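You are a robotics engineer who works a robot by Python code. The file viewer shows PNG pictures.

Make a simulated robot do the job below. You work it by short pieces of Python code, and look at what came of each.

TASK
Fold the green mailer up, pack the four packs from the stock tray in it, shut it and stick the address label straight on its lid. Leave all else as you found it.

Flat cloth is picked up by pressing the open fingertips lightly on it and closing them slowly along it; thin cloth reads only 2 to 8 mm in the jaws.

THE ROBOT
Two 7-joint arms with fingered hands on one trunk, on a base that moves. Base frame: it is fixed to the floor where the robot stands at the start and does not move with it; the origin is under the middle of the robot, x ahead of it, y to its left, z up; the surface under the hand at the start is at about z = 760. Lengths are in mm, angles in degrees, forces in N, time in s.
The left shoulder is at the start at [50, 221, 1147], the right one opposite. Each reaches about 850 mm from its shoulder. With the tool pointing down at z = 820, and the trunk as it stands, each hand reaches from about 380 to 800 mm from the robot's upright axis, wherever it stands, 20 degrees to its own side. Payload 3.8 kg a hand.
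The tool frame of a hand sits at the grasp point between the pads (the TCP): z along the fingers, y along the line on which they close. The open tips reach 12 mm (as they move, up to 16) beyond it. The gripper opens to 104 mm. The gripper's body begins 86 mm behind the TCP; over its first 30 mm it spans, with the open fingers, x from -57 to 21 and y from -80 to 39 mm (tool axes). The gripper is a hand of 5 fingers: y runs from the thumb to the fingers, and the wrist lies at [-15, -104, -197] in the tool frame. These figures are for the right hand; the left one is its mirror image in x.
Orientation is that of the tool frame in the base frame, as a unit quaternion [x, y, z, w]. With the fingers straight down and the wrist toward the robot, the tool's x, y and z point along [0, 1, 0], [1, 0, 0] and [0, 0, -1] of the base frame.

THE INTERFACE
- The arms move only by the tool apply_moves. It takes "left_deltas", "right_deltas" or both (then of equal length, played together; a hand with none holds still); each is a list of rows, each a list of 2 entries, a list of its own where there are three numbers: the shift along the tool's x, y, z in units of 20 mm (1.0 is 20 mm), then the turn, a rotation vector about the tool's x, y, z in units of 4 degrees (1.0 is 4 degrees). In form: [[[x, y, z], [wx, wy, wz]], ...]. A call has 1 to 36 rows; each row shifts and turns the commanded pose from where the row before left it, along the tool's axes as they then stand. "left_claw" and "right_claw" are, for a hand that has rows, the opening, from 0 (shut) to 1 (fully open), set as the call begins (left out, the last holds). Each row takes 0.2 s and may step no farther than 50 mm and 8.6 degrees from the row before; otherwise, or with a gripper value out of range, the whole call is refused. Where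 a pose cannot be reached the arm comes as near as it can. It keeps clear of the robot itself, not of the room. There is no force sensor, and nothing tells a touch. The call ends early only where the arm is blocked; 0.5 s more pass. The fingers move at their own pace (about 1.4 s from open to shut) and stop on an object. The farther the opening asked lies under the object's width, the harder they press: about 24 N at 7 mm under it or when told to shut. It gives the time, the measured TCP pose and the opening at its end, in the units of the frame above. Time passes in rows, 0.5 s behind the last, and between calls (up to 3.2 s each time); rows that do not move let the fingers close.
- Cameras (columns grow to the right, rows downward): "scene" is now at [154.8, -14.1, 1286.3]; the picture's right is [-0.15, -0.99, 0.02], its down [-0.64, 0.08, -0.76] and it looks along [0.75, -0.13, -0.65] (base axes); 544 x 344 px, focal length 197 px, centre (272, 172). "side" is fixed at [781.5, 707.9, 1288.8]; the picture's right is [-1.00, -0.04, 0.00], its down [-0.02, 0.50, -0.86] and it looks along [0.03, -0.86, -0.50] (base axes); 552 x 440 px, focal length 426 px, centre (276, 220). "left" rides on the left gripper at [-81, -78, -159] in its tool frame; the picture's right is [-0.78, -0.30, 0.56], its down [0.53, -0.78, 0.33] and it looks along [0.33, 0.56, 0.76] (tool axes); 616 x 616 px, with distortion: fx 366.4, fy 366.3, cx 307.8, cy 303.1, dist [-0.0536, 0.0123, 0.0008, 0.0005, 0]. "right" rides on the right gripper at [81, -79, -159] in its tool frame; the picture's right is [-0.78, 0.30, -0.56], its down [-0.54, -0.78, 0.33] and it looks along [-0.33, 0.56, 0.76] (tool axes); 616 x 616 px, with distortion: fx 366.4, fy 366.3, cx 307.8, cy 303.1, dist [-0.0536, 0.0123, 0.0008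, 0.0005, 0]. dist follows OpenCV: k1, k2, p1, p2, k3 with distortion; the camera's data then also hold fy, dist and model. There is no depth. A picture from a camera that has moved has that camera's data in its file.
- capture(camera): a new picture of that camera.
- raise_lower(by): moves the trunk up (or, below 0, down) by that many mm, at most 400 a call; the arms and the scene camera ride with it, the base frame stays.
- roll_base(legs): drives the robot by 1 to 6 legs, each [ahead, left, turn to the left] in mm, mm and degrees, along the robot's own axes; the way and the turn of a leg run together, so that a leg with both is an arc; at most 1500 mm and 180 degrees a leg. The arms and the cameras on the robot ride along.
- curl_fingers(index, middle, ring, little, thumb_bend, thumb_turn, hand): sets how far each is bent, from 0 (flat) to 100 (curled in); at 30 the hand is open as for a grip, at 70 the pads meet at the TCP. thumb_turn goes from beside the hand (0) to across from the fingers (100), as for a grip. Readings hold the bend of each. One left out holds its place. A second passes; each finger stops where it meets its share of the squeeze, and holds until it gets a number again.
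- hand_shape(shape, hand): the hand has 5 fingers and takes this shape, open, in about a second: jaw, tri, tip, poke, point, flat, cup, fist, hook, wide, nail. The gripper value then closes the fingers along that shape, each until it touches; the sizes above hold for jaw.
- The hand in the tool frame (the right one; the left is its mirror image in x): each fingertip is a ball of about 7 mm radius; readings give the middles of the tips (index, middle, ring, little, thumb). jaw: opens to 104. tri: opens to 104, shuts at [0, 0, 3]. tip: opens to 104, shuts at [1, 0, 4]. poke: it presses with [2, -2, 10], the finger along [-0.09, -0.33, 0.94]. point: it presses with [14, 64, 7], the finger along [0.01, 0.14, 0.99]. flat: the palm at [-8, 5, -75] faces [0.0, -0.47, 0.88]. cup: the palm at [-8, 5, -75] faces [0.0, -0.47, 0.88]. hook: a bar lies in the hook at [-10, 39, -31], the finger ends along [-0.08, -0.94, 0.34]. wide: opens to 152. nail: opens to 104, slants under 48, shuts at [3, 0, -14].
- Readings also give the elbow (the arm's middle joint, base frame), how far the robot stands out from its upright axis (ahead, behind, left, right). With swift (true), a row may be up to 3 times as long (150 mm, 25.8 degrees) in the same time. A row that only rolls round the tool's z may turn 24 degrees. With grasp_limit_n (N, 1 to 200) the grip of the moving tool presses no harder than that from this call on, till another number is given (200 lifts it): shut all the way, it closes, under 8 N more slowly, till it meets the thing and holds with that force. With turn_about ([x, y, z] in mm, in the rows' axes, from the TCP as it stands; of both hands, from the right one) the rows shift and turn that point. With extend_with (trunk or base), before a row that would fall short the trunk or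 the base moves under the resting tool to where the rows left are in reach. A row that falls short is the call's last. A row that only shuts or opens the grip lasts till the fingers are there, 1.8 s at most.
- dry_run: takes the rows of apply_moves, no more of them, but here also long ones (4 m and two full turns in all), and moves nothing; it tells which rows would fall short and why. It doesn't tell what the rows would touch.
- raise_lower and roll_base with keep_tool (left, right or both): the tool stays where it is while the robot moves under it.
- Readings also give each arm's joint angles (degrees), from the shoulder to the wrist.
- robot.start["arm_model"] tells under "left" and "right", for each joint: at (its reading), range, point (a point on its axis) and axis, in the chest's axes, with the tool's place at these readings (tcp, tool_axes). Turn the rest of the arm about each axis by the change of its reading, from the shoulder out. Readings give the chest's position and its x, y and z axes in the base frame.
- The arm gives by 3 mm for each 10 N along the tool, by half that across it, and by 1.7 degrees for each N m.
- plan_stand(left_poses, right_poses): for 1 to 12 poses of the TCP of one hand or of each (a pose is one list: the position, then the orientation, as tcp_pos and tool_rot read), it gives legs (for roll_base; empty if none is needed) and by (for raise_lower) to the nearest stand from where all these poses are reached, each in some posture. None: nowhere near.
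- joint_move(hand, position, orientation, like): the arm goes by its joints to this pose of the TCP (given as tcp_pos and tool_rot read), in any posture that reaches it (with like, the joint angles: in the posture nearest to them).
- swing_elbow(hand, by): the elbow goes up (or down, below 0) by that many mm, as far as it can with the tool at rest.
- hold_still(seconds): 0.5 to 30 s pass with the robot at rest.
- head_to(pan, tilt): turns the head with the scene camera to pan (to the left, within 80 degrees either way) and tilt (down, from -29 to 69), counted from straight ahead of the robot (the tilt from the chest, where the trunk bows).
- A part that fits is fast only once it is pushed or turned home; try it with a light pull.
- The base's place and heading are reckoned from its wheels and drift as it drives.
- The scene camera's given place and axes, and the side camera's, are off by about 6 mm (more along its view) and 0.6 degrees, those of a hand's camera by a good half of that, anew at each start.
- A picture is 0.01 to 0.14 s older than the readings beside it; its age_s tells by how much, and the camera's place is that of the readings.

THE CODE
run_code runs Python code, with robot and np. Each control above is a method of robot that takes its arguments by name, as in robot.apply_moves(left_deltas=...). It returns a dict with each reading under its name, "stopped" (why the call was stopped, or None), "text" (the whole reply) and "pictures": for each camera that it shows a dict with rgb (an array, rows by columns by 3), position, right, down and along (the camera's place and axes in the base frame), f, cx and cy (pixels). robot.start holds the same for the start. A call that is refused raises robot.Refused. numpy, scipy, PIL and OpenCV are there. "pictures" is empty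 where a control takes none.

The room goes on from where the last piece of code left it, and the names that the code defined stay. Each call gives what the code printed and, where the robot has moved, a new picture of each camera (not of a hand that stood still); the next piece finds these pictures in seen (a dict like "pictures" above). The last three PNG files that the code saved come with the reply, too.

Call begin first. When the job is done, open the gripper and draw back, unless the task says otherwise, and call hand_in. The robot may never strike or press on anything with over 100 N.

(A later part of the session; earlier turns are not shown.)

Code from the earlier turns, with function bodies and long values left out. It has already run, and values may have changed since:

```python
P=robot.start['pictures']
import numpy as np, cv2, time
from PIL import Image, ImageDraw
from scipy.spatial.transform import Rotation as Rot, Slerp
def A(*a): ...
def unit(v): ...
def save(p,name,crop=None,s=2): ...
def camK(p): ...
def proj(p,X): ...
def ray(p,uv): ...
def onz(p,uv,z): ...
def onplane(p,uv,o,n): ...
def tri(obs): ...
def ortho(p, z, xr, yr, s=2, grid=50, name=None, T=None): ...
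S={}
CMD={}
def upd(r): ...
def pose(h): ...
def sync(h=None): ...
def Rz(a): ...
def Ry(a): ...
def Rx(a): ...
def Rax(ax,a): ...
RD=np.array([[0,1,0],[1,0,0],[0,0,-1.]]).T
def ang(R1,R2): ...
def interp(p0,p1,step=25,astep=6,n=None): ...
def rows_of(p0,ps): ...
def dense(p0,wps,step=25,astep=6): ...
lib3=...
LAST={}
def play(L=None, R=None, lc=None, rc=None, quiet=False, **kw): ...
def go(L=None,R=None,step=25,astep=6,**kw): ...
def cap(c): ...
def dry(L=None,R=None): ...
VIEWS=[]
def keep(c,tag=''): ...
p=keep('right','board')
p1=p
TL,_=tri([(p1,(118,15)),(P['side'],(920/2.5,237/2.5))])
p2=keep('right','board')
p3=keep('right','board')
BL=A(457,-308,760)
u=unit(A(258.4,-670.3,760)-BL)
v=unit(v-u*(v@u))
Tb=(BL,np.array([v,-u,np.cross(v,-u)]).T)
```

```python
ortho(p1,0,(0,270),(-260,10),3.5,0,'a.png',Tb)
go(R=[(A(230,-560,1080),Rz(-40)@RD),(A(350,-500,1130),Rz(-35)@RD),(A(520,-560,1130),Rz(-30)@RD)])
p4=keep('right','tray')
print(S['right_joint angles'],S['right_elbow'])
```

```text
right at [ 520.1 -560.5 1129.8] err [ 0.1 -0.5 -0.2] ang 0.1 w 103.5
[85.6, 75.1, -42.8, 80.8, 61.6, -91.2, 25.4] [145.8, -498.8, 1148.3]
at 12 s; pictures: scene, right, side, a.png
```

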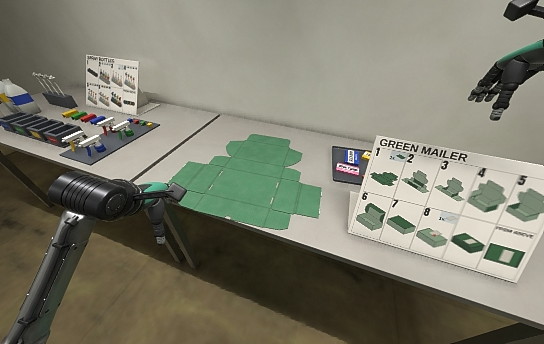

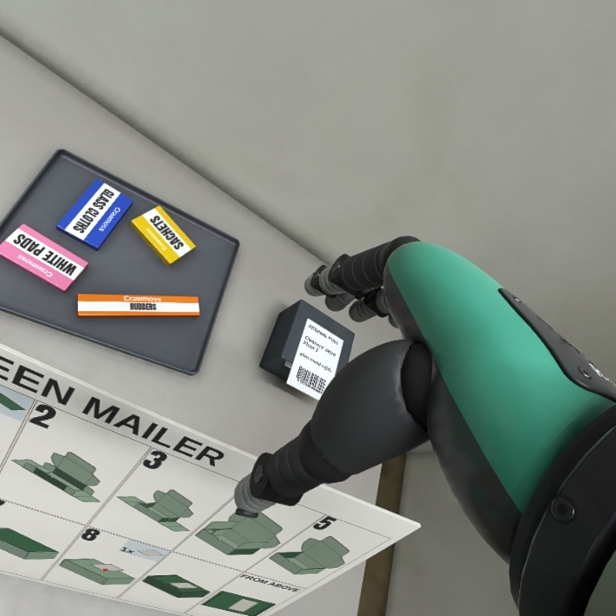

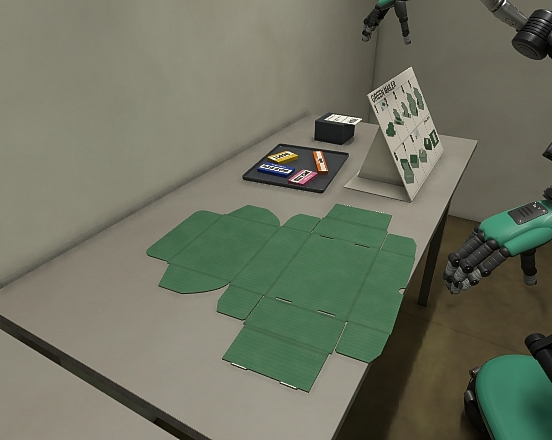

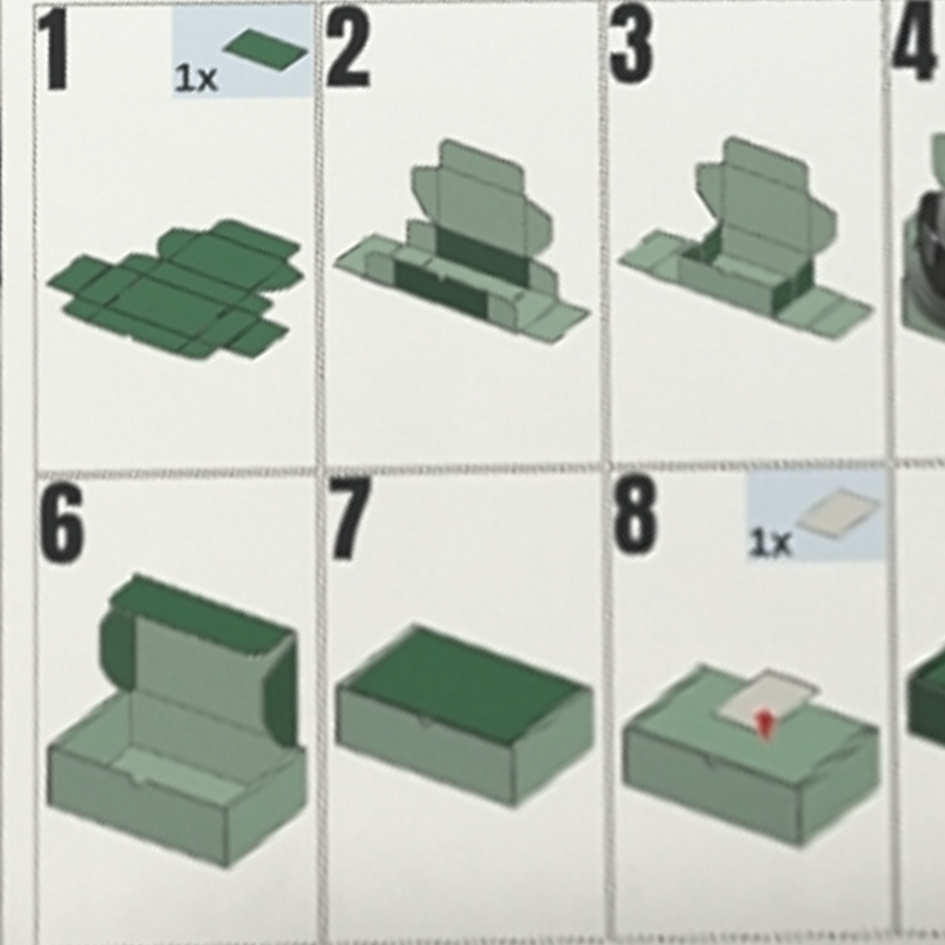

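```python
go(R=[(A(430,-300,1130),Rz(-15)@RD),(A(470,-180,1080),RD),(A(480,-180,980),RD)],L=[(A(480,180,980),RD)])
keep('left','blank');keep('right','blank')
r=upd(robot.roll_base(legs=[[150,230,0],[0,0,-22.5]])); sync()
print(r['text'])
```

```text
left at [479.8 177.7 978.8] err [-0.2 -2.3 -1.2] ang 0.1 w 103.3
right at [ 478.9 -178.6  980.8] err [-1.1  1.4  0.8] ang 0.3 w 103.5
clock: 20.6
left_tcp_pos: [665.5, 205.2, 978.1]
left_tool_rot: [0.833, 0.553, 0.0, -0.001]
left_width: 103.3
left_shape: jaw
left_bend: [30.0, 30.0, 30.0, 30.0, 30.0, 97.0]
left_fingertips: [[-6.4, 58.1, 3.2], [11.0, 58.5, 4.1], [28.7, 60.3, -0.4], [42.4, 57.0, -18.8], [0.0, -59.8, 2.3]]
left_joint angles: [37.1, 20.3, -13.7, 128.0, 19.2, -113.8, 25.1]
left_elbow: [471.2, 438.1, 917.1]
right_tcp_pos: [526.4, -125.1, 980.1]
right_tool_rot: [0.833, 0.553, 0.001, 0.003]
right_width: 103.5
right_shape: jaw
right_bend: [30.0, 30.0, 30.0, 30.0, 30.0, 97.0]
right_fingertips: [[5.5, 58.4, 3.3], [-11.3, 59.0, 4.5], [-28.3, 59.1, -1.1], [-42.6, 56.8, -18.8], [0.1, -58.8, 2.5]]
right_joint angles: [72.9, 60.9, -57.1, 128.3, 54.0, -87.3, 59.6]
right_elbow: [162.0, -277.8, 1090.9]
trunk travel left (down, up): [-225.0, 232.0]
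robot x, y, heading: [153.0, 227.6, -22.9]
stands out: [555.0, 382.0, 381.0, 538.0]
chest position: [166.7, 224.2, 1152.2]
chest axes: [[0.9118, -0.3856, -0.1412], [0.3896, 0.921, 0.0004], [0.1298, -0.0554, 0.99]]
head pan, tilt: [-8.6, 32.2]
at 21 s; pictures: scene, right, left, side
```

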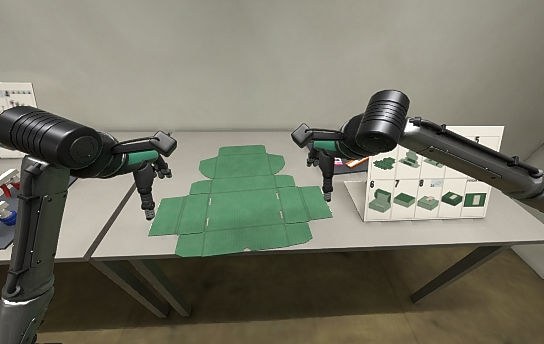

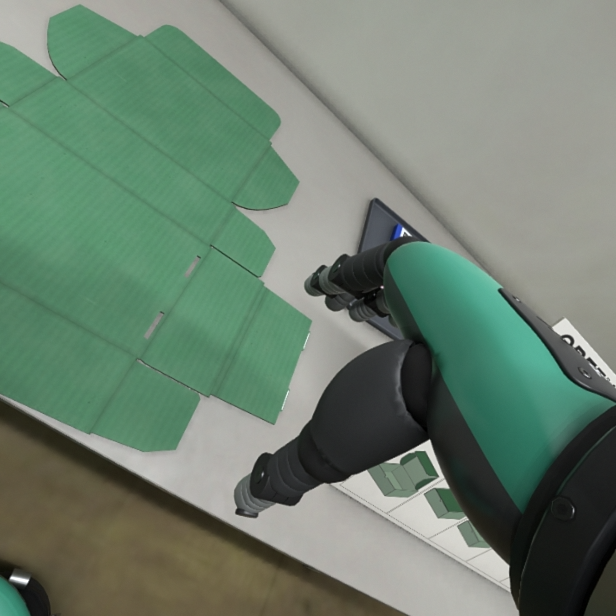

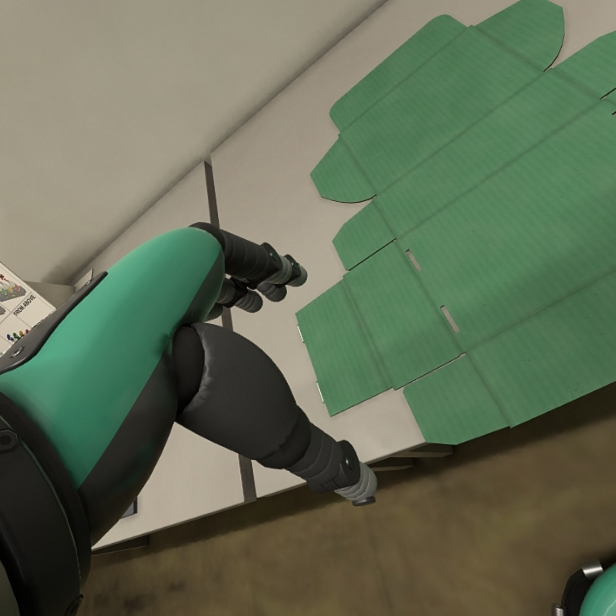

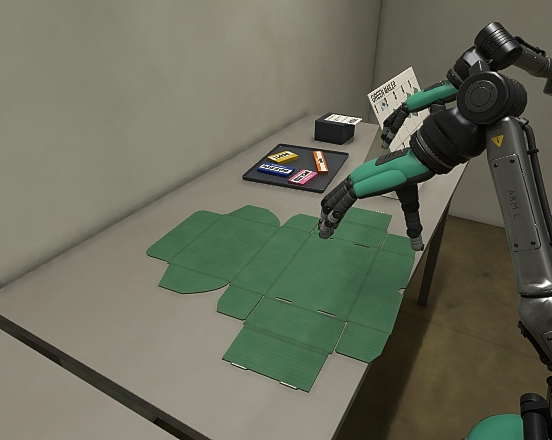

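```python
lib4 = r'''
WF=[A(700,3,760),Rz(-22.5)]   # work frame in base frame
def toW(p): return (A(p)-WF[0])@WF[1]
def toB(p): return A(p)@WF[1].T+WF[0]
def pose(h):
    return toW(S[h+'_tcp_pos']), WF[1].T@Rot.from_quat(S[h+'_tool_rot']).as_matrix()
CAL={k:np.zeros(6) for k in ('left','right','scene','side')}
def Wp(p,c,cal=None):
    q=dict(p); cal=CAL[c] if cal is None else cal
    _,_,R,pos=camK(p); R=R@WF[1]; pos=toW(pos)
    pos=pos+cal[:3]@R
    R=Rot.from_rotvec(np.radians(cal[3:])).as_matrix()@R
    q['position']=pos; q['right'],q['down'],q['along']=R
    return q
def cap(c):
    r=robot.capture(camera=c); upd(r); return Wp(r['pictures'][c],c)
def keep(c,tag=''):
    r=robot.capture(camera=c); upd(r); p=r['pictures'][c]
    VIEWS.append(dict(cam=c,p=p,tag=tag,pose=pose(c) if c in('left','right') else None,S=dict(S))); return Wp(p,c)
def tips(h):
    p,R=pose(h); return A(S[h+'_fingertips'])@R.T+p
def ori(yaw=0,pitch=0,roll=0):
    # yaw about z; pitch>0 tips the fingers ahead (wrist back and down); roll>0 swings the finger direction to the left
    return Rz(yaw)@Rx(roll)@Ry(-pitch)@RD
# arm model
AM=robot.start['arm_model']
def fk(h,q,full=False):
    m=AM[h]; R=np.eye(3); t=np.zeros(3); pts=[]; axs=[]
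    for i in range(7):
        a=A(m['axis'][i]); p=A(m['point'][i])
        pts.append(R@p+t); axs.append(R@a)
        Ri=Rot.from_rotvec(a/np.linalg.norm(a)*np.radians(q[i]-m['at'][i])).as_matrix()
        t=R@(p-Ri@p)+t; R=R@Ri
    P_=R@A(m['tcp'])+t; Rt=R@A(m['tool_axes']).T
    return (P_,Rt,np.array(pts),np.array(axs)) if full else (P_,Rt)
def chest():
    return toW(S['chest position']), WF[1].T@A(S['chest axes']).T
def fkW(h,q,ch=None):
    c,Rc=ch or chest(); p,R,pts,axs=fk(h,q,True); return Rc@p+c,Rc@R,pts@Rc.T+c
def ik(h,p,R,q0=None,ch=None,it=150):
    c,Rc=ch or chest(); pt=Rc.T@(A(p)-c); Rt=Rc.T@R
    rg=A(AM[h]['range']); q=A(q0 if q0 is not None else S[h+'_joint angles']).copy()
    lo,hi=rg[:,0]+3,rg[:,1]-3
    for k in range(it):
        P_,Rr,pts,axs=fk(h,q,True)
        e=np.r_[pt-P_,200*Rot.from_matrix(Rt@Rr.T).as_rotvec()]
        if np.linalg.norm(e)<0.3: break
        J=np.r_[np.cross(axs,P_-pts).T,200*axs.T]
        w=np.ones(7)
        for _ in range(3):
            Jw=J*w; dq=w*(Jw.T@np.linalg.solve(Jw@Jw.T+100*np.eye(6),e))
            bad=((q>=hi-1e-6)&(dq>0))|((q<=lo+1e-6)&(dq<0))
            if not bad.any(): break
            w[bad]=0
        dq=np.degrees(dq); m=np.abs(dq).max()
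        if m>10: dq*=10/m
        q=np.clip(q+dq,lo,hi)
    return q,np.linalg.norm(e)
def reach(h,p,R,q0=None,ch=None):
    q,e=ik(h,p,R,q0,ch); el=fkW(h,q,ch)[2]
    print(h,A(p),'err %.1f'%e,'q',np.round(q),'elbow',np.round(el[3]),'wrist',np.round(el[5])); return q
'''
open('lib4.py','w').write(lib4); exec(lib4); sync()
for h in ('left','right'):
    print(pose(h)[0], fkW(h,S[h+'_joint angles'])[0], ang(pose(h)[1],fkW(h,S[h+'_joint angles'])[1]))
print(chest())
n0=len(VIEWS)
keep('left','cal');keep('right','cal');keep('side','cal');keep('scene','cal')
plan=[((-60,170,150),(0,-10,0)),((0,230,130),(-30,0,0)),((-60,130,130),(25,-15,0)),((60,200,140),(-15,-10,-20)),((20,170,220),(0,-25,10))]
for (p,o) in plan:
    pl=(A(p),ori(*o)); pr=(A(p)*A(1,-1,1),ori(-o[0],o[1],-o[2]))
    reach('left',*pl); reach('right',*pr)
```

```text
[-109.3  173.6  218.1] [-108.8  174.5  218.6] 0.0924269022971641
[-111.4 -184.8  220.1] [-111.2 -182.4  221.6] 0.09941490096300347
(array([-577.4,    0.3,  392.2]), array([[ 1. ,  0. ,  0.1],
       [-0. ,  1. , -0. ],
       [-0.1,  0. ,  1. ]]))
left [-60. 170. 150.] err 0.0 q [  40.   18.  -17.  109.   19. -107.   23.] elbow [-364.  301.  163.] wrist [-129.  185.  362.]
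right [ -60. -170.  150.] err 0.0 q [ 72.  49. -63. 108.  54. -85.  52.] elbow [-346. -426.  305.] wrist [-129. -185.  362.]
left [  0. 230. 130.] err 0.1 q [ 40.  26.  -9.  95.  42. -86. -15.] elbow [-372.  342.  176.] wrist [-83. 295. 327.]
right [   0. -230.  130.] err 0.0 q [ 68.  56. -61.  94.  72. -58.   3.] elbow [-373. -449.  307.] wrist [ -83. -295.  327.]
left [-60. 130. 130.] err 0.0 q [  49.   21.  -34.  102.   22. -112.   59.] elbow [-334.  310.  194.] wrist [-111.  123.  347.]
right [ -60. -130.  130.] err 0.0 q [ 72.  37. -65. 101.  49. -98.  78.] elbow [-312. -377.  288.] wrist [-111. -123.  347.]
left [ 60. 200. 140.] err 0.0 q [ 59.  15.  -7.  63.  40. -90.  -6.] elbow [-297.  290.  232.] wrist [ 16. 302. 334.]
right [  60. -200.  140.] err 0.0 q [ 75.  36. -56.  61.  82. -69.   5.] elbow [-304. -375.  304.] wrist [  16. -301.  334.]
left [ 20. 170. 220.] err 0.1 q [  79.   17.  -42.   66.   37. -111.   25.] elbow [-260.  286.  313.] wrist [  9. 146. 442.]
right [  20. -170.  220.] err 0.0 q [  91.   24.  -66.   65.   59. -101.   32.] elbow [-263. -315.  363.] wrist [   9. -146.  442.]
at 21 s; pictures: none, as the robot has not moved
```

```python
for (p,o) in plan:
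    pl=(A(p),ori(*o)); pr=(A(p)*A(1,-1,1),ori(-o[0],o[1],-o[2]))
    if p[1]<150: pl=(pl[0]+A(0,20,0),pl[1]); pr=(pr[0]-A(0,20,0),pr[1])
    if p[1]>220: pr=(pr[0]+A(0,30,0),pr[1])
    go(L=pl,R=pr)
    keep('left','cal');keep('right','cal');keep('side','cal');keep('scene','cal')
V=[v for v in VIEWS[n0:] if v['cam'] in('left','right')]
ims=[ortho(Wp(v['p'],v['cam']),3,(-200,420),(-330,330),0.6,0) for v in V]
Image.fromarray(np.vstack([np.hstack(ims[i:i+4]) for i in (0,4,8)])).save('a.png')
```

```text
left at [-60.1 169.1 150.5] err [-0.1 -0.9  0.5] ang 0.2 w 103.3
right at [ -60.3 -167.   148.9] err [-0.3  3.  -1.1] ang 0.4 w 103.5
left at [  1.2 228.9 130.4] err [ 1.2 -1.1  0.4] ang 0.3 w 103.3
right at [   0.  -197.1  131.2] err [0.  2.9 1.2] ang 0.4 w 103.5
left at [-60.4 150.6 131. ] err [-0.4  0.6  1. ] ang 0.1 w 103.3
right at [ -61.  -148.6  130.9] err [-1.   1.4  0.9] ang 0.3 w 103.5
left at [ 60.1 199.  141.2] err [ 0.1 -1.   1.2] ang 0.4 w 103.3
right at [  58.7 -198.3  140.9] err [-1.3  1.7  0.9] ang 0.3 w 103.5
left at [ 19.  171.4 221.4] err [-1.   1.4  1.4] ang 0.2 w 103.3
right at [  17.7 -168.8  222. ] err [-2.3  1.2  2. ] ang 0.3 w 103.5
at 31 s; pictures: scene, right, left, side, a.png
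```

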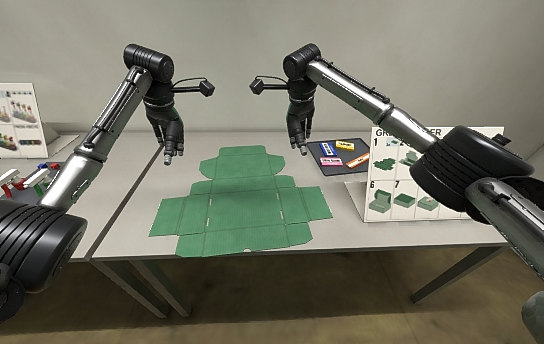

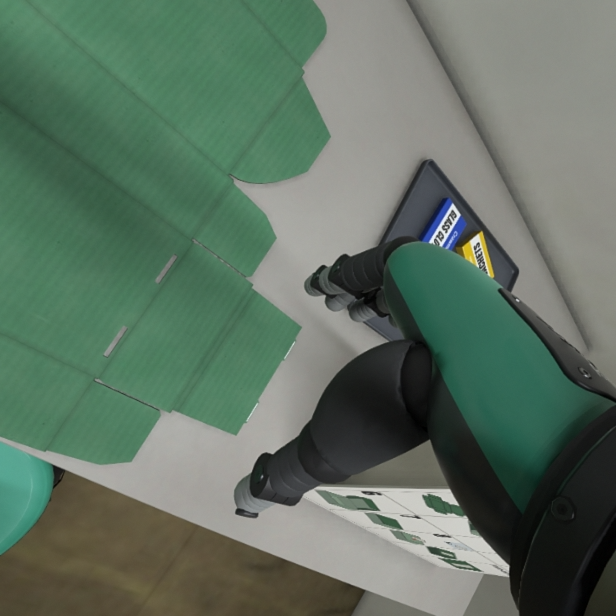

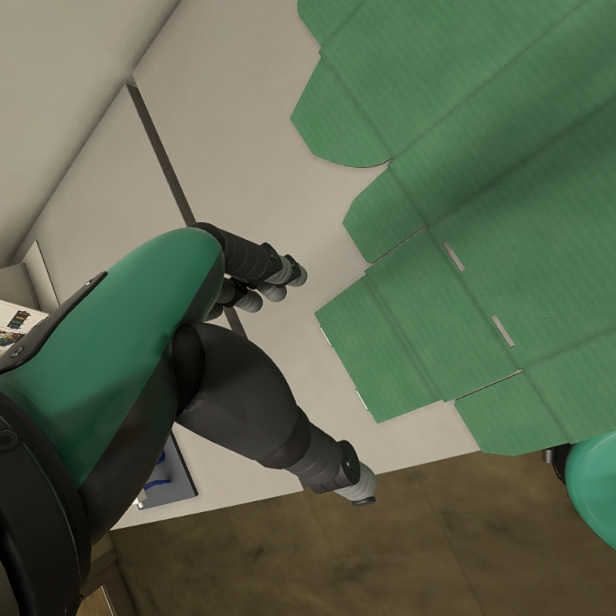

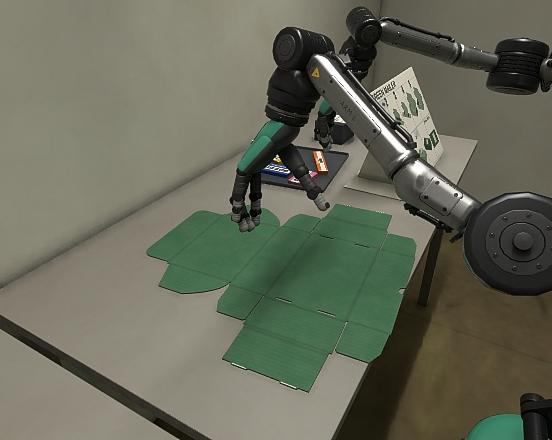

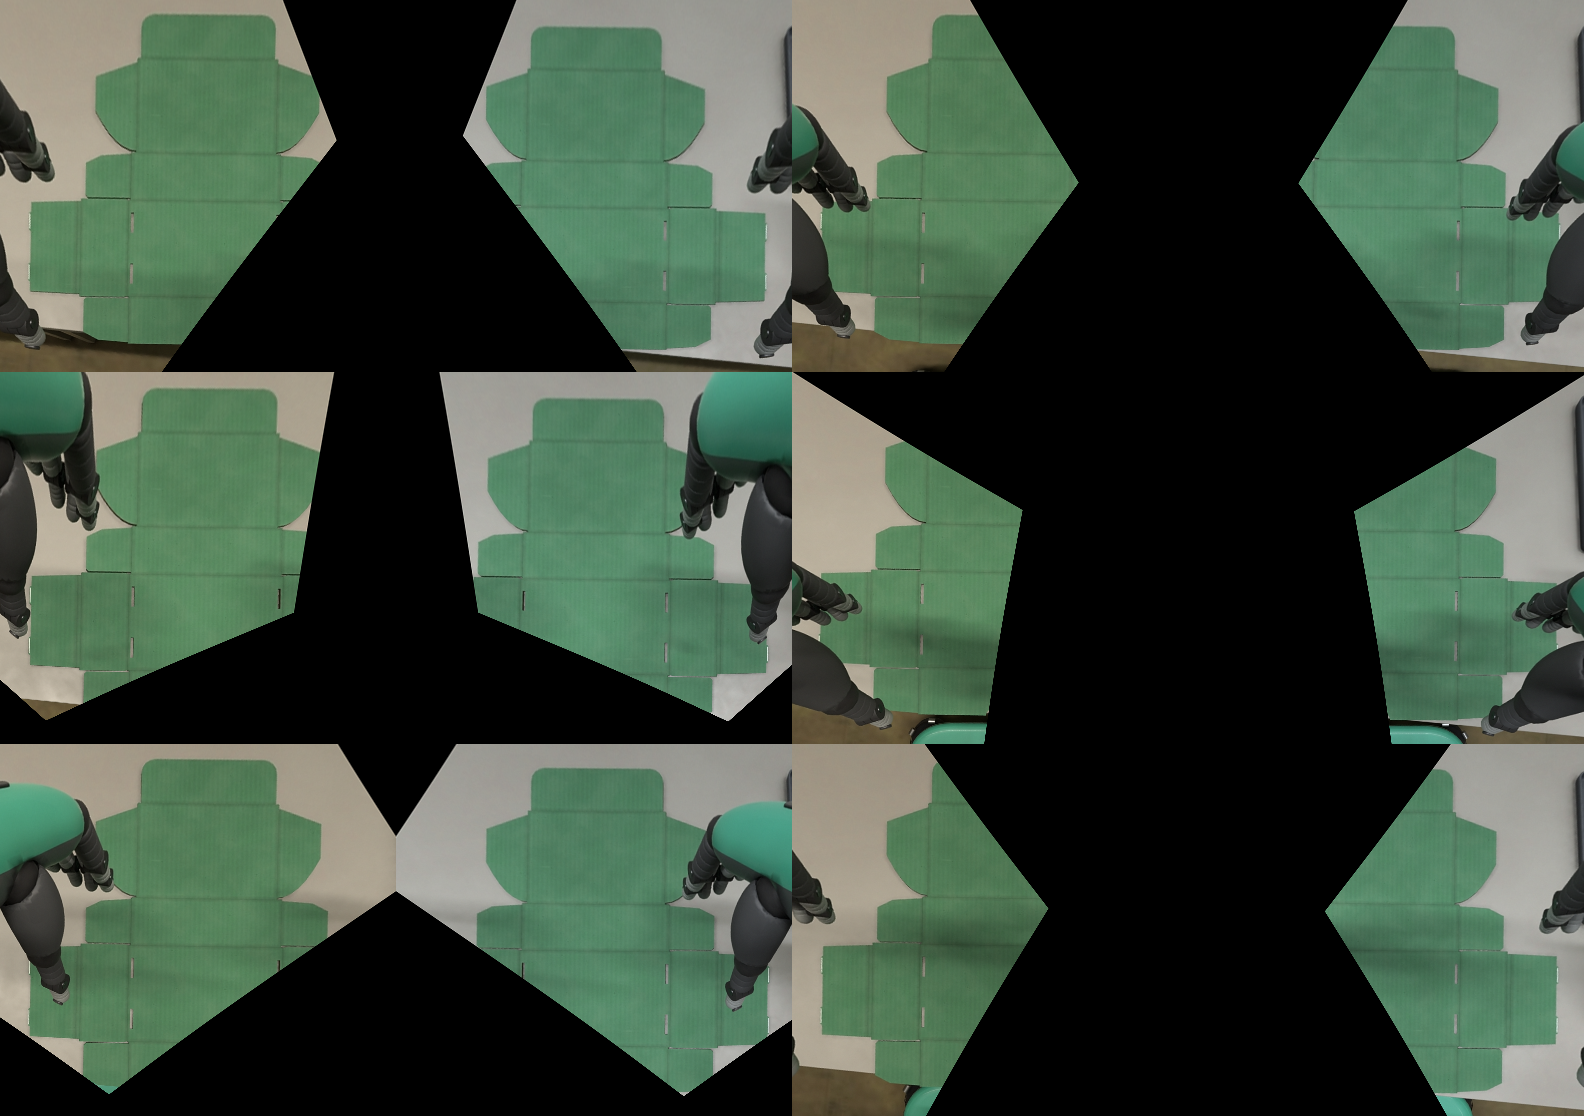

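```python
from scipy.optimize import least_squares
def handmask(c):
    m=np.full((616,616),255,np.uint8)
    poly=np.array([[295,275],[390,225],[430,222],[616,370],[616,616],[495,616],[495,560],[420,470],[260,530],[222,500],[290,420],[330,345],[315,310]])
    if c=='left': poly=poly*[-1,1]+[614,-10]
    cv2.fillPoly(m,[poly.astype(np.int32)],0); return cv2.erode(m,np.ones((15,15),np.uint8))
XR,YR,SC=(-200,420),(-330,330),1.5
def feat(v,z=3):
    p=Wp(v['p'],v['cam']); im=ortho(p,z,XR,YR,SC,0).astype(np.float32)
    q=dict(p)
    if v['cam'] in('left','right'): m=handmask(v['cam'])
    else: m=np.full(p['rgb'].shape[:2],255,np.uint8)
    q['rgb']=np.dstack([m]*3); mk=ortho(q,z,XR,YR,SC,0)[...,0]>250
    g=(im[...,1]-im[...,0])/(im.sum(-1)+30)
    return cv2.GaussianBlur(g,(0,0),1.0),mk,p
def match(V,rad=26,hw=16,z=3):
    F=[feat(v,z) for v in V]; tracks=[]; used=[]
    for i,(g,mk,p) in enumerate(F):
        if V[i]['cam'] not in('left','right'): continue
        m=cv2.erode(mk.astype(np.uint8),np.ones((2*hw+3,2*hw+3),np.uint8))
        m[int((420+150)*SC):]=0
        cs=cv2.goodFeaturesToTrack(g,40,0.06,20,mask=m,blockSize=9)
        for c in cs.reshape(-1,2).astype(int):
            if any(np.hypot(*(c-u))<25 for u in used): continue
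            if min(c)<hw+rad+2 or c[0]>g.shape[1]-hw-rad-3 or c[1]>g.shape[0]-hw-rad-3: continue
            T=g[c[1]-hw:c[1]+hw+1,c[0]-hw:c[0]+hw+1]
            if T.max()<0.08: continue
            tr=[]
            for j,(g2,mk2,p2) in enumerate(F):
                Wn=g2[c[1]-hw-rad:c[1]+hw+rad+1,c[0]-hw-rad:c[0]+hw+rad+1]
                r=cv2.matchTemplate(Wn,T,cv2.TM_CCOEFF_NORMED); _,mx,_,(a,b)=cv2.minMaxLoc(r)
                if mx<0.9 or not(0<a<2*rad and 0<b<2*rad): continue
                da=0.5*(r[b,a-1]-r[b,a+1])/(r[b,a-1]-2*r[b,a]+r[b,a+1]); db=0.5*(r[b-1,a]-r[b+1,a])/(r[b-1,a]-2*r[b,a]+r[b+1,a])
                cc=c+[a-rad,b-rad]
                if not mk2[cc[1]-hw:cc[1]+hw+1,cc[0]-hw:cc[0]+hw+1].all(): continue
                X=A(XR[1]-(cc[1]+db)/SC,YR[1]-(cc[0]+da)/SC,z)
                tr.append((j,proj(p2,X),X))
            if len(tr)>=3: tracks.append(tr); used.append(c)
    return tracks
Vc=V+[VIEWS[n0+2],VIEWS[n0+3],VIEWS[-1]]
def fit(Vc,tracks):
    names=['left','right','side','scene']
    X0=np.array([np.mean([t[2][:2] for t in tr],0) for tr in tracks])
    obs=[[(k,t[1]) for k,tr in enumerate(tracks) for t in tr if t[0]==j] for j in range(len(Vc))]
    def res(x,sp=False):
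        z=x[24]; X=np.c_[x[25:].reshape(-1,2),np.full(len(X0),z)]; out=[]
        for j,v in enumerate(Vc):
            if not obs[j]: continue
            i=names.index(v['cam']); p=Wp(v['p'],v['cam'],x[6*i:6*i+6])
            out.append((proj(p,X[[o[0] for o in obs[j]]])-np.array([o[1] for o in obs[j]])).ravel())
        if sp: return out
        pr=x[:24]/np.r_[np.tile([4,4,4,.5,.5,.5],2),np.tile([8,8,10,.8,.8,.8],2)]
        return np.r_[np.concatenate(out),pr*0.7]
    x0=np.r_[np.concatenate([CAL[n] for n in names]),3,X0.ravel()]
    s=least_squares(res,x0,loss='soft_l1',f_scale=0.7)
    for i,n in enumerate(names): CAL[n]=s.x[6*i:6*i+6]; print(n,np.round(CAL[n],2).tolist())
    print('z',s.x[24],'rms',[round(float(np.median(np.abs(o))),2) for o in res(s.x,True)], len(tracks))
    return s.x[24]
tr=match(Vc); zt=fit(Vc,tr)
tr=match(Vc,rad=8,z=zt); zt=fit(Vc,tr)
```

```text
left [0.69, 3.8, 3.27, 0.4, 0.24, -0.27]
right [0.12, 0.29, 3.6, -0.09, -0.38, -0.32]
side [2.28, -3.62, 4.75, 0.08, -0.22, -0.36]
scene [-0.43, -5.25, -3.56, 0.63, -0.14, 0.16]
z 1.2225532350926145 rms [0.26, 0.17, 0.31, 1.23, 0.22, 0.24, 0.24, 0.4, 0.49, 0.42, 0.56, 0.88, 0.21, 0.12, 0.12] 46
left [1.23, 3.57, 3.45, 0.41, 0.33, -0.28]
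right [-0.14, 0.07, 3.64, -0.06, -0.41, -0.35]
side [1.6, -2.51, 5.36, 0.02, -0.27, -0.33]
scene [-0.95, -4.03, -3.59, 0.53, -0.17, 0.16]
z 1.3919601058268172 rms [0.3, 0.11, 0.26, 1.31, 0.19, 0.24, 0.26, 0.4, 0.58, 0.41, 0.69, 0.91, 0.16, 0.12, 0.14] 37
at 31 s; pictures: none, as the robot has not moved
```

```python
def mosaic(Vs,z,xr,yr,s,grid,name):
    acc=0;w=0
    for v in Vs:
        p=Wp(v['p'],v['cam']); im=ortho(p,z,xr,yr,s,0).astype(np.float32)
        q=dict(p); q['rgb']=np.dstack([handmask(v['cam'])]*3); mk=(ortho(q,z,xr,yr,s,0)[...,:1]>250)*1.0
        acc=acc+im*mk; w=w+mk
    im=(acc/np.maximum(w,1e-3)).astype(np.uint8).copy()
    for x in range(int(np.ceil(xr[0]/grid)*grid),int(xr[1]),grid):
        r=int(round((xr[1]-x)*s)); cv2.line(im,(0,r),(14,r),(255,0,0),1); cv2.putText(im,str(x),(16,r+4),0,0.4,(255,0,0),1)
    for y in range(int(np.ceil(yr[0]/grid)*grid),int(yr[1]),grid):
        c=int(round((yr[1]-y)*s)); cv2.line(im,(c,0),(c,14),(255,0,0),1); cv2.putText(im,str(y),(c-10,26),0,0.4,(255,0,0),1)
    Image.fromarray(im).save(name)
mosaic([V[i] for i in (0,1,2,4,5,6,7)],1.5,(-200,400),(-320,320),2.5,50,'a.png')
```

```text
at 31 s; pictures: a.png
```

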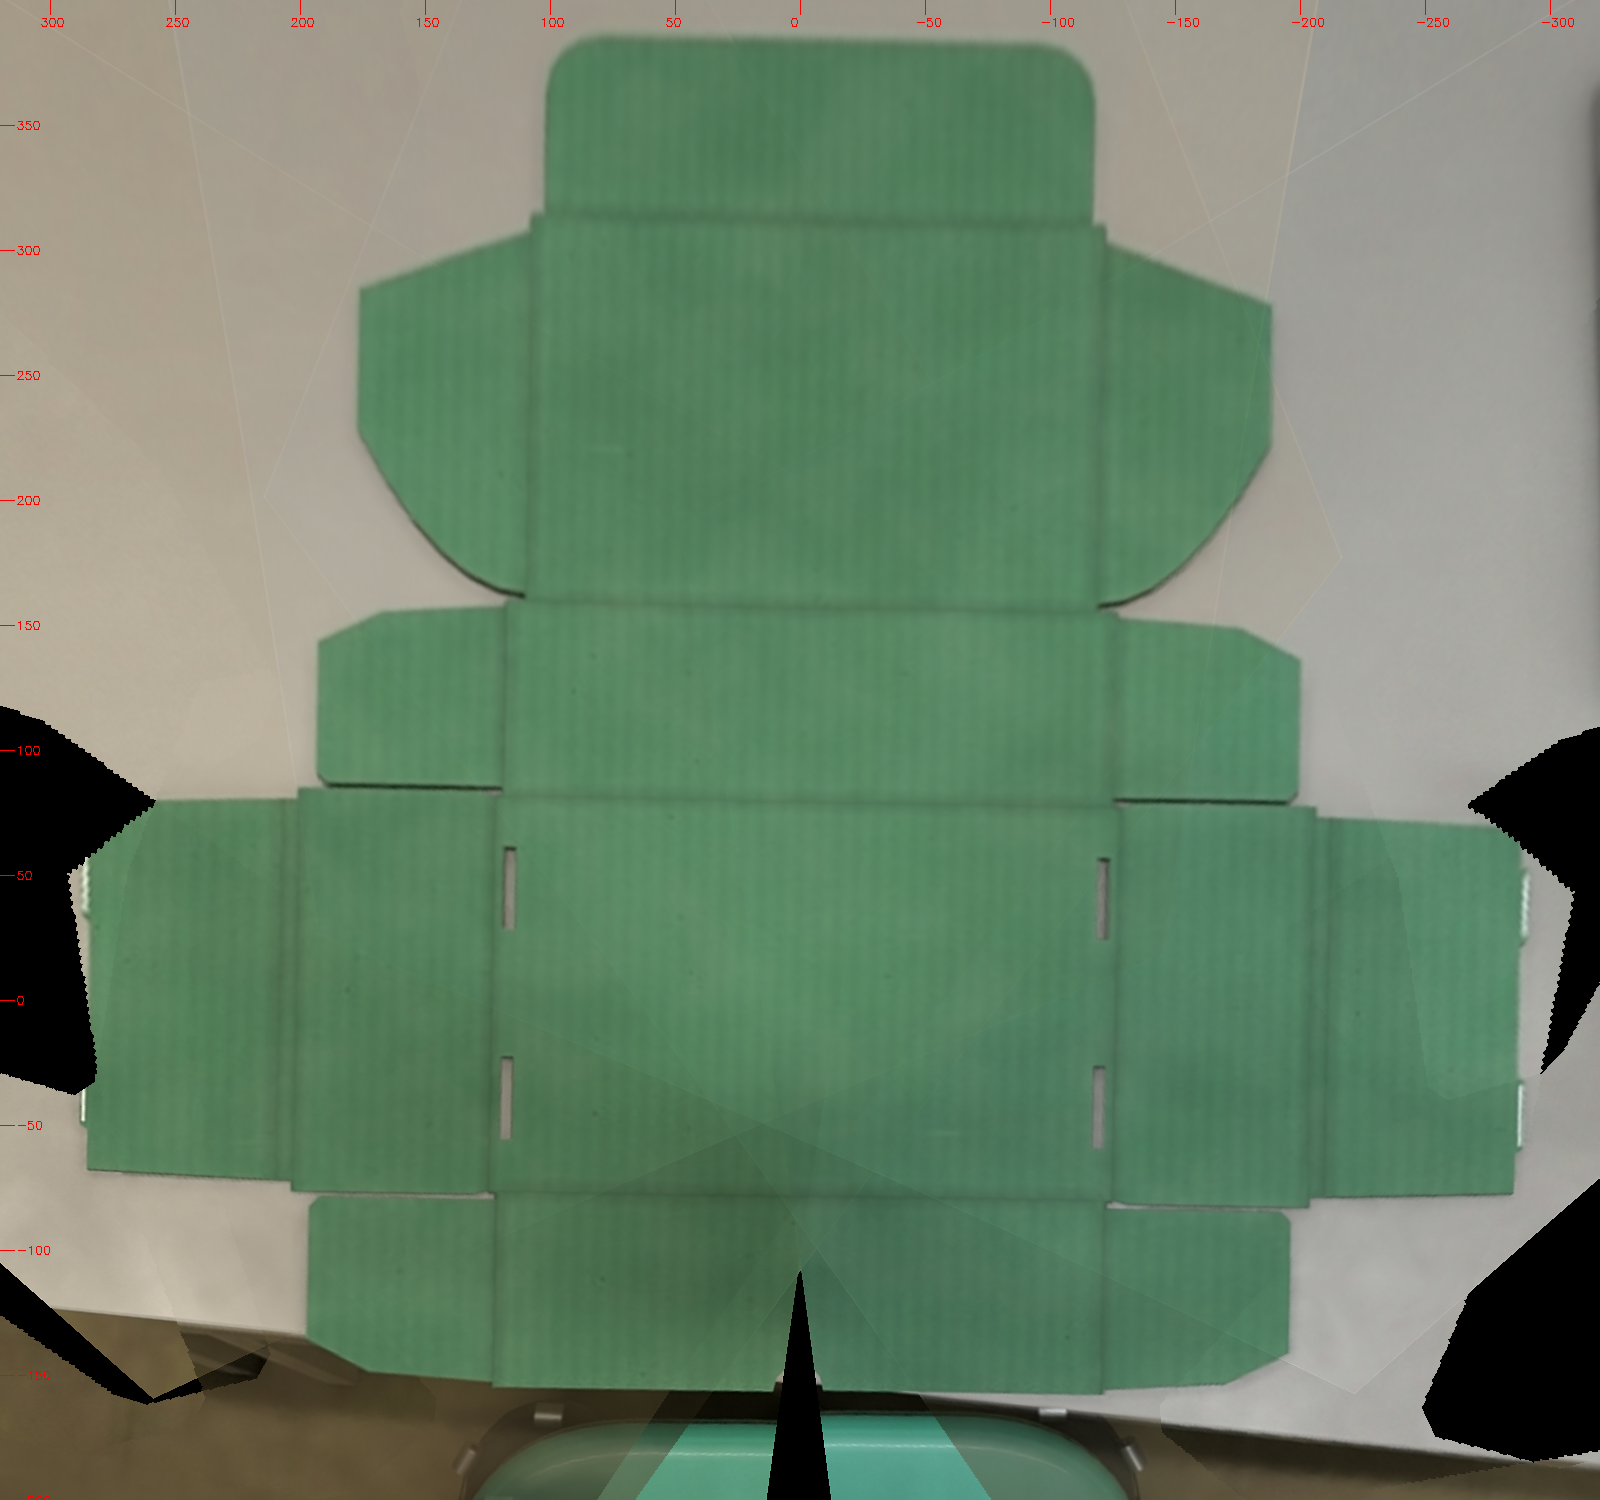

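```python
ps=cap('side'); print(ps['position'],ps['along'])
Rl=ori(24,0,-28); print(Rl[:,0])
pl=(A(-20,310,260),Rl); reach('left',*pl)
go(L=pl,R=(A(-60,-170,200),ori(0,-10,0)))
SH={}; ims=[]
def shp(h,s):
    r=upd(robot.hand_shape(shape=s,hand=h)); return r
def curl(h,**k):
    r=upd(robot.curl_fingers(hand=h,**k)); return r
def claw(h,v,n=1,**kw):
    return play(**{('L' if h=='left' else 'R'):[CMD[h]]*n,('lc' if h=='left' else 'rc'):v},quiet=True,**kw)
def tile(tag):
    p=cap('side'); SH[tag]=(p,pose('left'),dict(S),cap('left'))
    im=ortho(p,0,(-20,170),(-110,130),1.6,50,None,(pose('left')[0],pose('left')[1]@np.array([[0,0,-1],[0,1,0],[1,0,0.]]).T))
    cv2.putText(im,tag,(60,40),0,0.7,(255,255,255),2); ims.append(im)
    print(tag,S['left_width'],S['left_bend'],S['left_fingertips'])
tile('jaw1'); claw('left',0); tile('jaw0')
shp('left','nail'); tile('nail'); claw('left',0.46); tile('nail.46'); claw('left',0.25); tile('nail.25'); claw('left',0); tile('nail0')
for s in ('flat','hook','poke','point','wide','tri'):
    shp('left',s); tile(s)
Image.fromarray(np.vstack([np.hstack(ims[i:i+4]) for i in (0,4,8)])).save('a.png')
```

```text
[-193.5  676.4  528.3] [ 0.4 -0.8 -0.5]
[-0.4  0.8 -0.5]
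left [-20. 310. 260.] err 0.0 q [ 39.  31.   7. 109.  37. -96.  41.] elbow [-385.  372.  189.] wrist [-158.  364.  427.]
left at [-21.2 311.  259.3] err [-1.2  1.  -0.7] ang 0.2 w 103.3
right at [ -61.7 -167.1  199.5] err [-1.7  2.9 -0.5] ang 0.1 w 103.5
jaw1 103.3 [30.0, 30.0, 30.0, 30.0, 30.0, 97.0] [[-6.4, 58.1, 3.2], [11.0, 58.5, 4.1], [28.7, 60.3, -0.4], [42.4, 57.0, -18.8], [0.0, -59.8, 2.3]]
jaw0 0.1 [70.0, 71.0, 71.0, 71.0, 70.0, 100.0] [[-5.6, 2.5, 3.8], [10.5, 2.0, 2.8], [27.1, 3.9, 0.1], [43.3, 6.0, -11.9], [-0.7, -6.1, 3.4]]
nail 94.0 [33.0, 92.0, 94.0, 94.0, 35.0, 99.0] [[-0.7, 54.6, 3.6], [9.5, -4.9, -46.4], [24.7, -8.4, -52.9], [36.2, -9.7, -58.6], [1.3, -54.7, 3.1]]
nail.46 47.0 [60.0, 93.0, 95.0, 96.0, 39.0, 100.0] [[-1.4, 31.0, -14.0], [9.5, -4.2, -47.0], [25.7, -6.5, -55.0], [36.2, -8.3, -61.9], [-0.4, -32.0, -13.5]]
nail.25 25.8 [71.0, 93.0, 95.0, 96.0, 50.0, 100.0] [[-1.6, 20.4, -12.5], [9.5, -4.2, -47.0], [25.7, -6.5, -55.0], [36.2, -8.3, -61.9], [-2.2, -20.9, -14.9]]
nail0 0.3 [76.0, 93.0, 95.0, 96.0, 51.0, 100.0] [[-4.4, 4.6, -13.4], [9.5, -4.2, -47.0], [25.7, -6.5, -55.0], [36.4, -8.9, -61.2], [-1.8, -7.0, -13.9]]
flat 96.2 [5.0, 2.0, 8.0, 16.0, 34.0, 17.0] [[-10.1, 91.2, -19.6], [10.5, 102.7, -15.4], [32.0, 89.4, -16.8], [53.8, 65.9, -28.2], [-44.5, 55.3, -47.1]]
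hook 39.9 [56.0, 48.0, 52.0, 63.0, 73.0, 13.0] [[-7.7, 35.4, -15.1], [10.2, 39.4, -8.5], [29.0, 35.7, -12.8], [47.0, 25.8, -29.1], [-47.6, 49.7, -43.2]]
poke 0.0 [66.0, 90.0, 91.0, 92.0, 100.0, 91.0] [[-0.9, 6.4, 4.8], [9.2, -3.0, -41.6], [24.8, -6.5, -49.0], [38.2, -8.0, -55.6], [-12.9, 1.5, -37.9]]
point 0.0 [25.0, 96.0, 98.0, 96.0, 98.0, 59.0] [[-13.9, 68.9, -2.8], [9.9, -8.2, -51.7], [24.7, -10.5, -60.0], [38.2, -10.7, -62.2], [-18.7, 32.7, -27.7]]
wide 126.6 [15.0, 21.0, 17.0, 16.0, 0.0, 81.0] [[-6.4, 81.0, -14.3], [11.0, 76.2, -9.7], [28.0, 78.0, -12.7], [45.9, 68.4, -28.3], [-2.1, -80.8, -12.2]]
tri 100.3 [30.0, 29.0, 92.0, 92.0, 33.0, 98.0] [[-8.7, 59.8, 1.9], [8.6, 60.0, 4.0], [24.4, -7.4, -49.9], [37.1, -7.9, -56.1], [-2.4, -61.1, 1.4]]
at 52 s; pictures: scene, right, left, side, a.png
```

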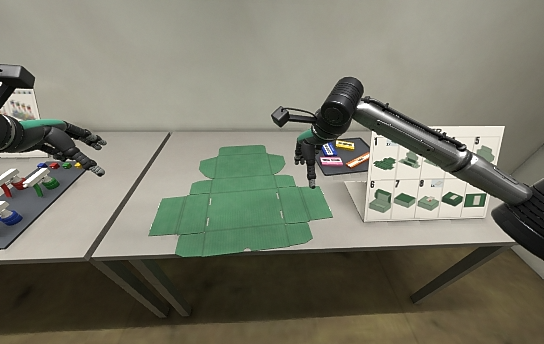

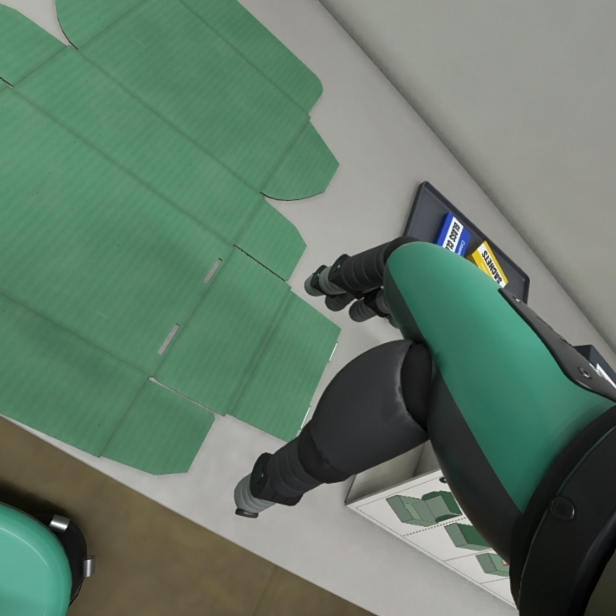

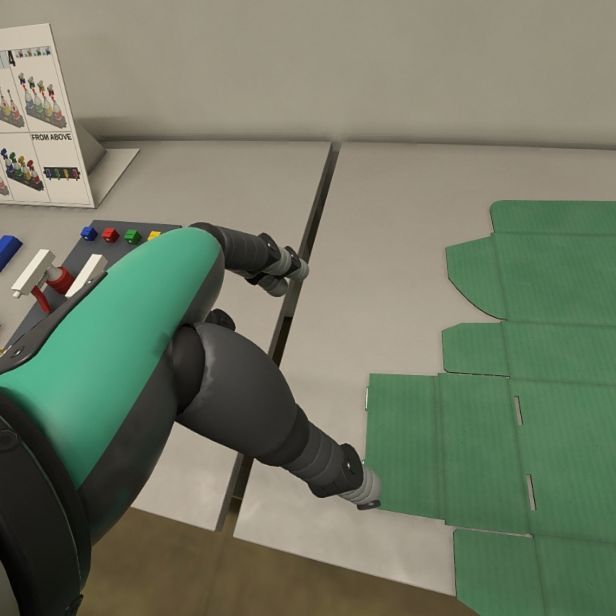

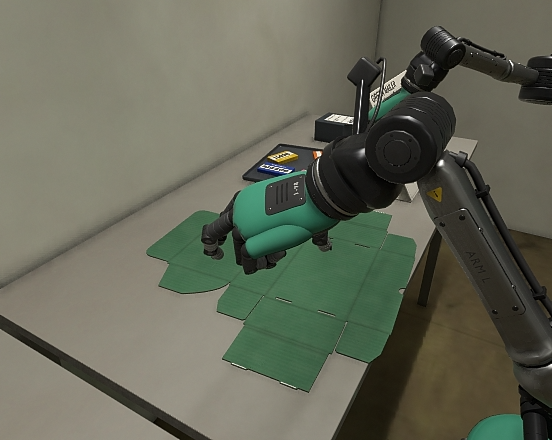

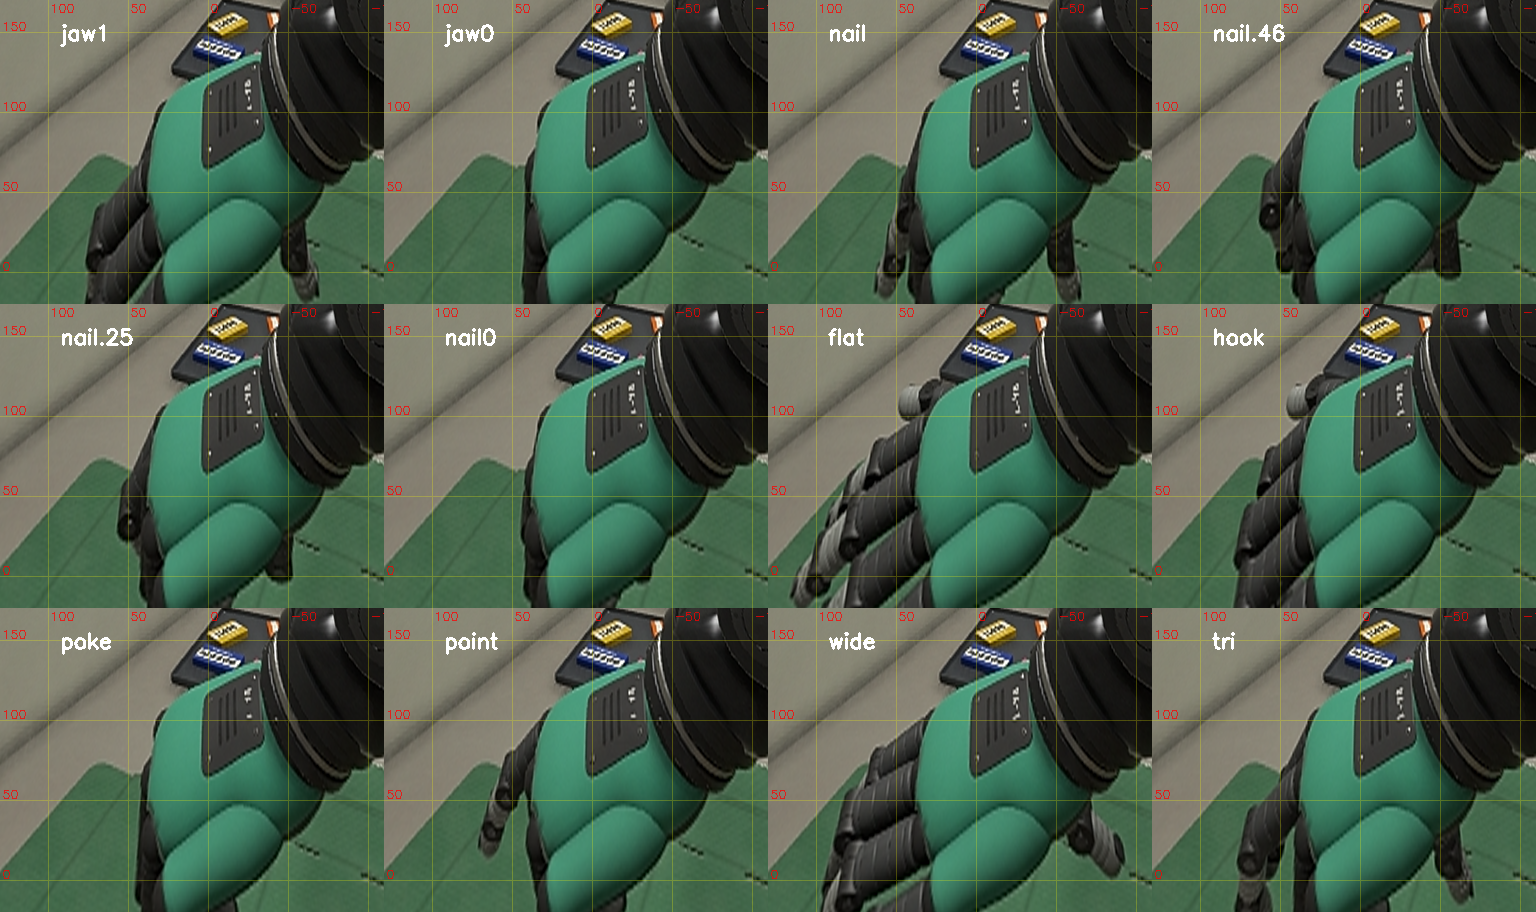

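```python
pl=(A(-30,400,290),ori(24,0,30)); reach('left',*pl)
go(L=pl)
ims=[]
def tile(tag):
    p=cap('side'); SH[tag]=(p,pose('left'),dict(S),cap('left'))
    im=ortho(p,0,(-25,135),(-95,115),2.4,20,None,(pose('left')[0],pose('left')[1]@np.array([[0,0,-1],[0,1,0],[1,0,0.]]).T))
    cv2.putText(im,tag,(60,40),0,0.7,(255,255,255),2); ims.append(im)
    print(tag,S['left_width'],S['left_bend'],S['left_fingertips'])
shp('left','jaw'); tile('jaw1'); claw('left',0); tile('jaw0')
shp('left','nail'); tile('nail'); claw('left',0.46); tile('nail.46'); claw('left',0); tile('nail0')
for s in ('flat','hook','poke','point'):
    shp('left',s); tile(s)
Image.fromarray(np.vstack([np.hstack(ims[i:i+3]) for i in (0,3,6)])).save('a.png')
z=[np.array(Image.fromarray(SH[t][3]['rgb'][220:530,220:430]).resize((420,620),Image.LANCZOS)) for t in ('jaw1','nail.46','nail0')]
Image.fromarray(np.hstack(z)).save('b.png')
```

```text
left [-30. 400. 290.] err 0.1 q [  72.   50.  -42.   97.   24. -112.   27.] elbow [-342.  429.  318.] wrist [-91. 279. 468.]
left at [-30.7 399.8 289.7] err [-0.7 -0.2 -0.3] ang 0.3 w 99.1
jaw1 98.2 [31.0, 30.0, 37.0, 39.0, 17.0, 98.0] [[-6.5, 57.4, 2.7], [10.7, 59.5, 4.2], [28.1, 50.6, 1.8], [43.2, 48.6, -14.4], [-0.3, -58.6, 1.5]]
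jaw0 0.0 [70.0, 71.0, 71.0, 71.0, 70.0, 100.0] [[-5.3, 3.7, 3.9], [11.1, 3.4, 3.9], [27.3, 3.2, 0.0], [42.7, 6.5, -11.9], [-0.4, -7.2, 3.4]]
nail 94.0 [34.0, 93.0, 93.0, 94.0, 35.0, 98.0] [[-1.5, 52.1, 4.1], [9.2, -4.4, -45.7], [24.7, -8.8, -51.6], [35.1, -7.0, -59.2], [1.1, -54.6, 2.3]]
nail.46 48.7 [60.0, 93.0, 95.0, 96.0, 39.0, 100.0] [[-0.9, 30.7, -14.4], [8.1, -4.2, -46.9], [25.1, -7.1, -55.5], [35.9, -8.8, -61.5], [-1.2, -31.0, -13.6]]
nail0 0.0 [76.0, 93.0, 95.0, 96.0, 52.0, 100.0] [[-3.2, 4.8, -13.0], [8.1, -4.2, -46.9], [25.1, -7.1, -55.5], [35.9, -8.8, -61.5], [-3.4, -6.7, -14.6]]
flat 95.9 [7.0, 5.0, 7.0, 13.0, 72.0, 28.0] [[-10.5, 90.2, -18.3], [11.5, 100.0, -12.5], [31.4, 88.8, -14.6], [55.2, 68.4, -27.5], [-44.2, 54.7, -46.0]]
hook 40.1 [59.0, 49.0, 51.0, 63.0, 33.0, 16.0] [[-8.0, 33.6, -16.0], [11.3, 39.4, -8.7], [27.9, 36.6, -12.6], [46.9, 24.7, -28.1], [-48.9, 50.0, -42.1]]
poke 0.2 [69.0, 92.0, 94.0, 93.0, 100.0, 95.0] [[-2.4, 4.0, 3.8], [9.3, -3.1, -46.5], [25.7, -6.5, -53.6], [37.5, -8.3, -56.9], [-10.5, 0.1, -39.1]]
point 0.2 [28.0, 98.0, 97.0, 96.0, 99.0, 60.0] [[-14.3, 59.6, 2.4], [9.0, -7.2, -54.8], [23.9, -11.4, -57.9], [37.3, -9.5, -61.7], [-18.4, 32.0, -27.2]]
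at 69 s; pictures: scene, left, side, a.png, b.png
```

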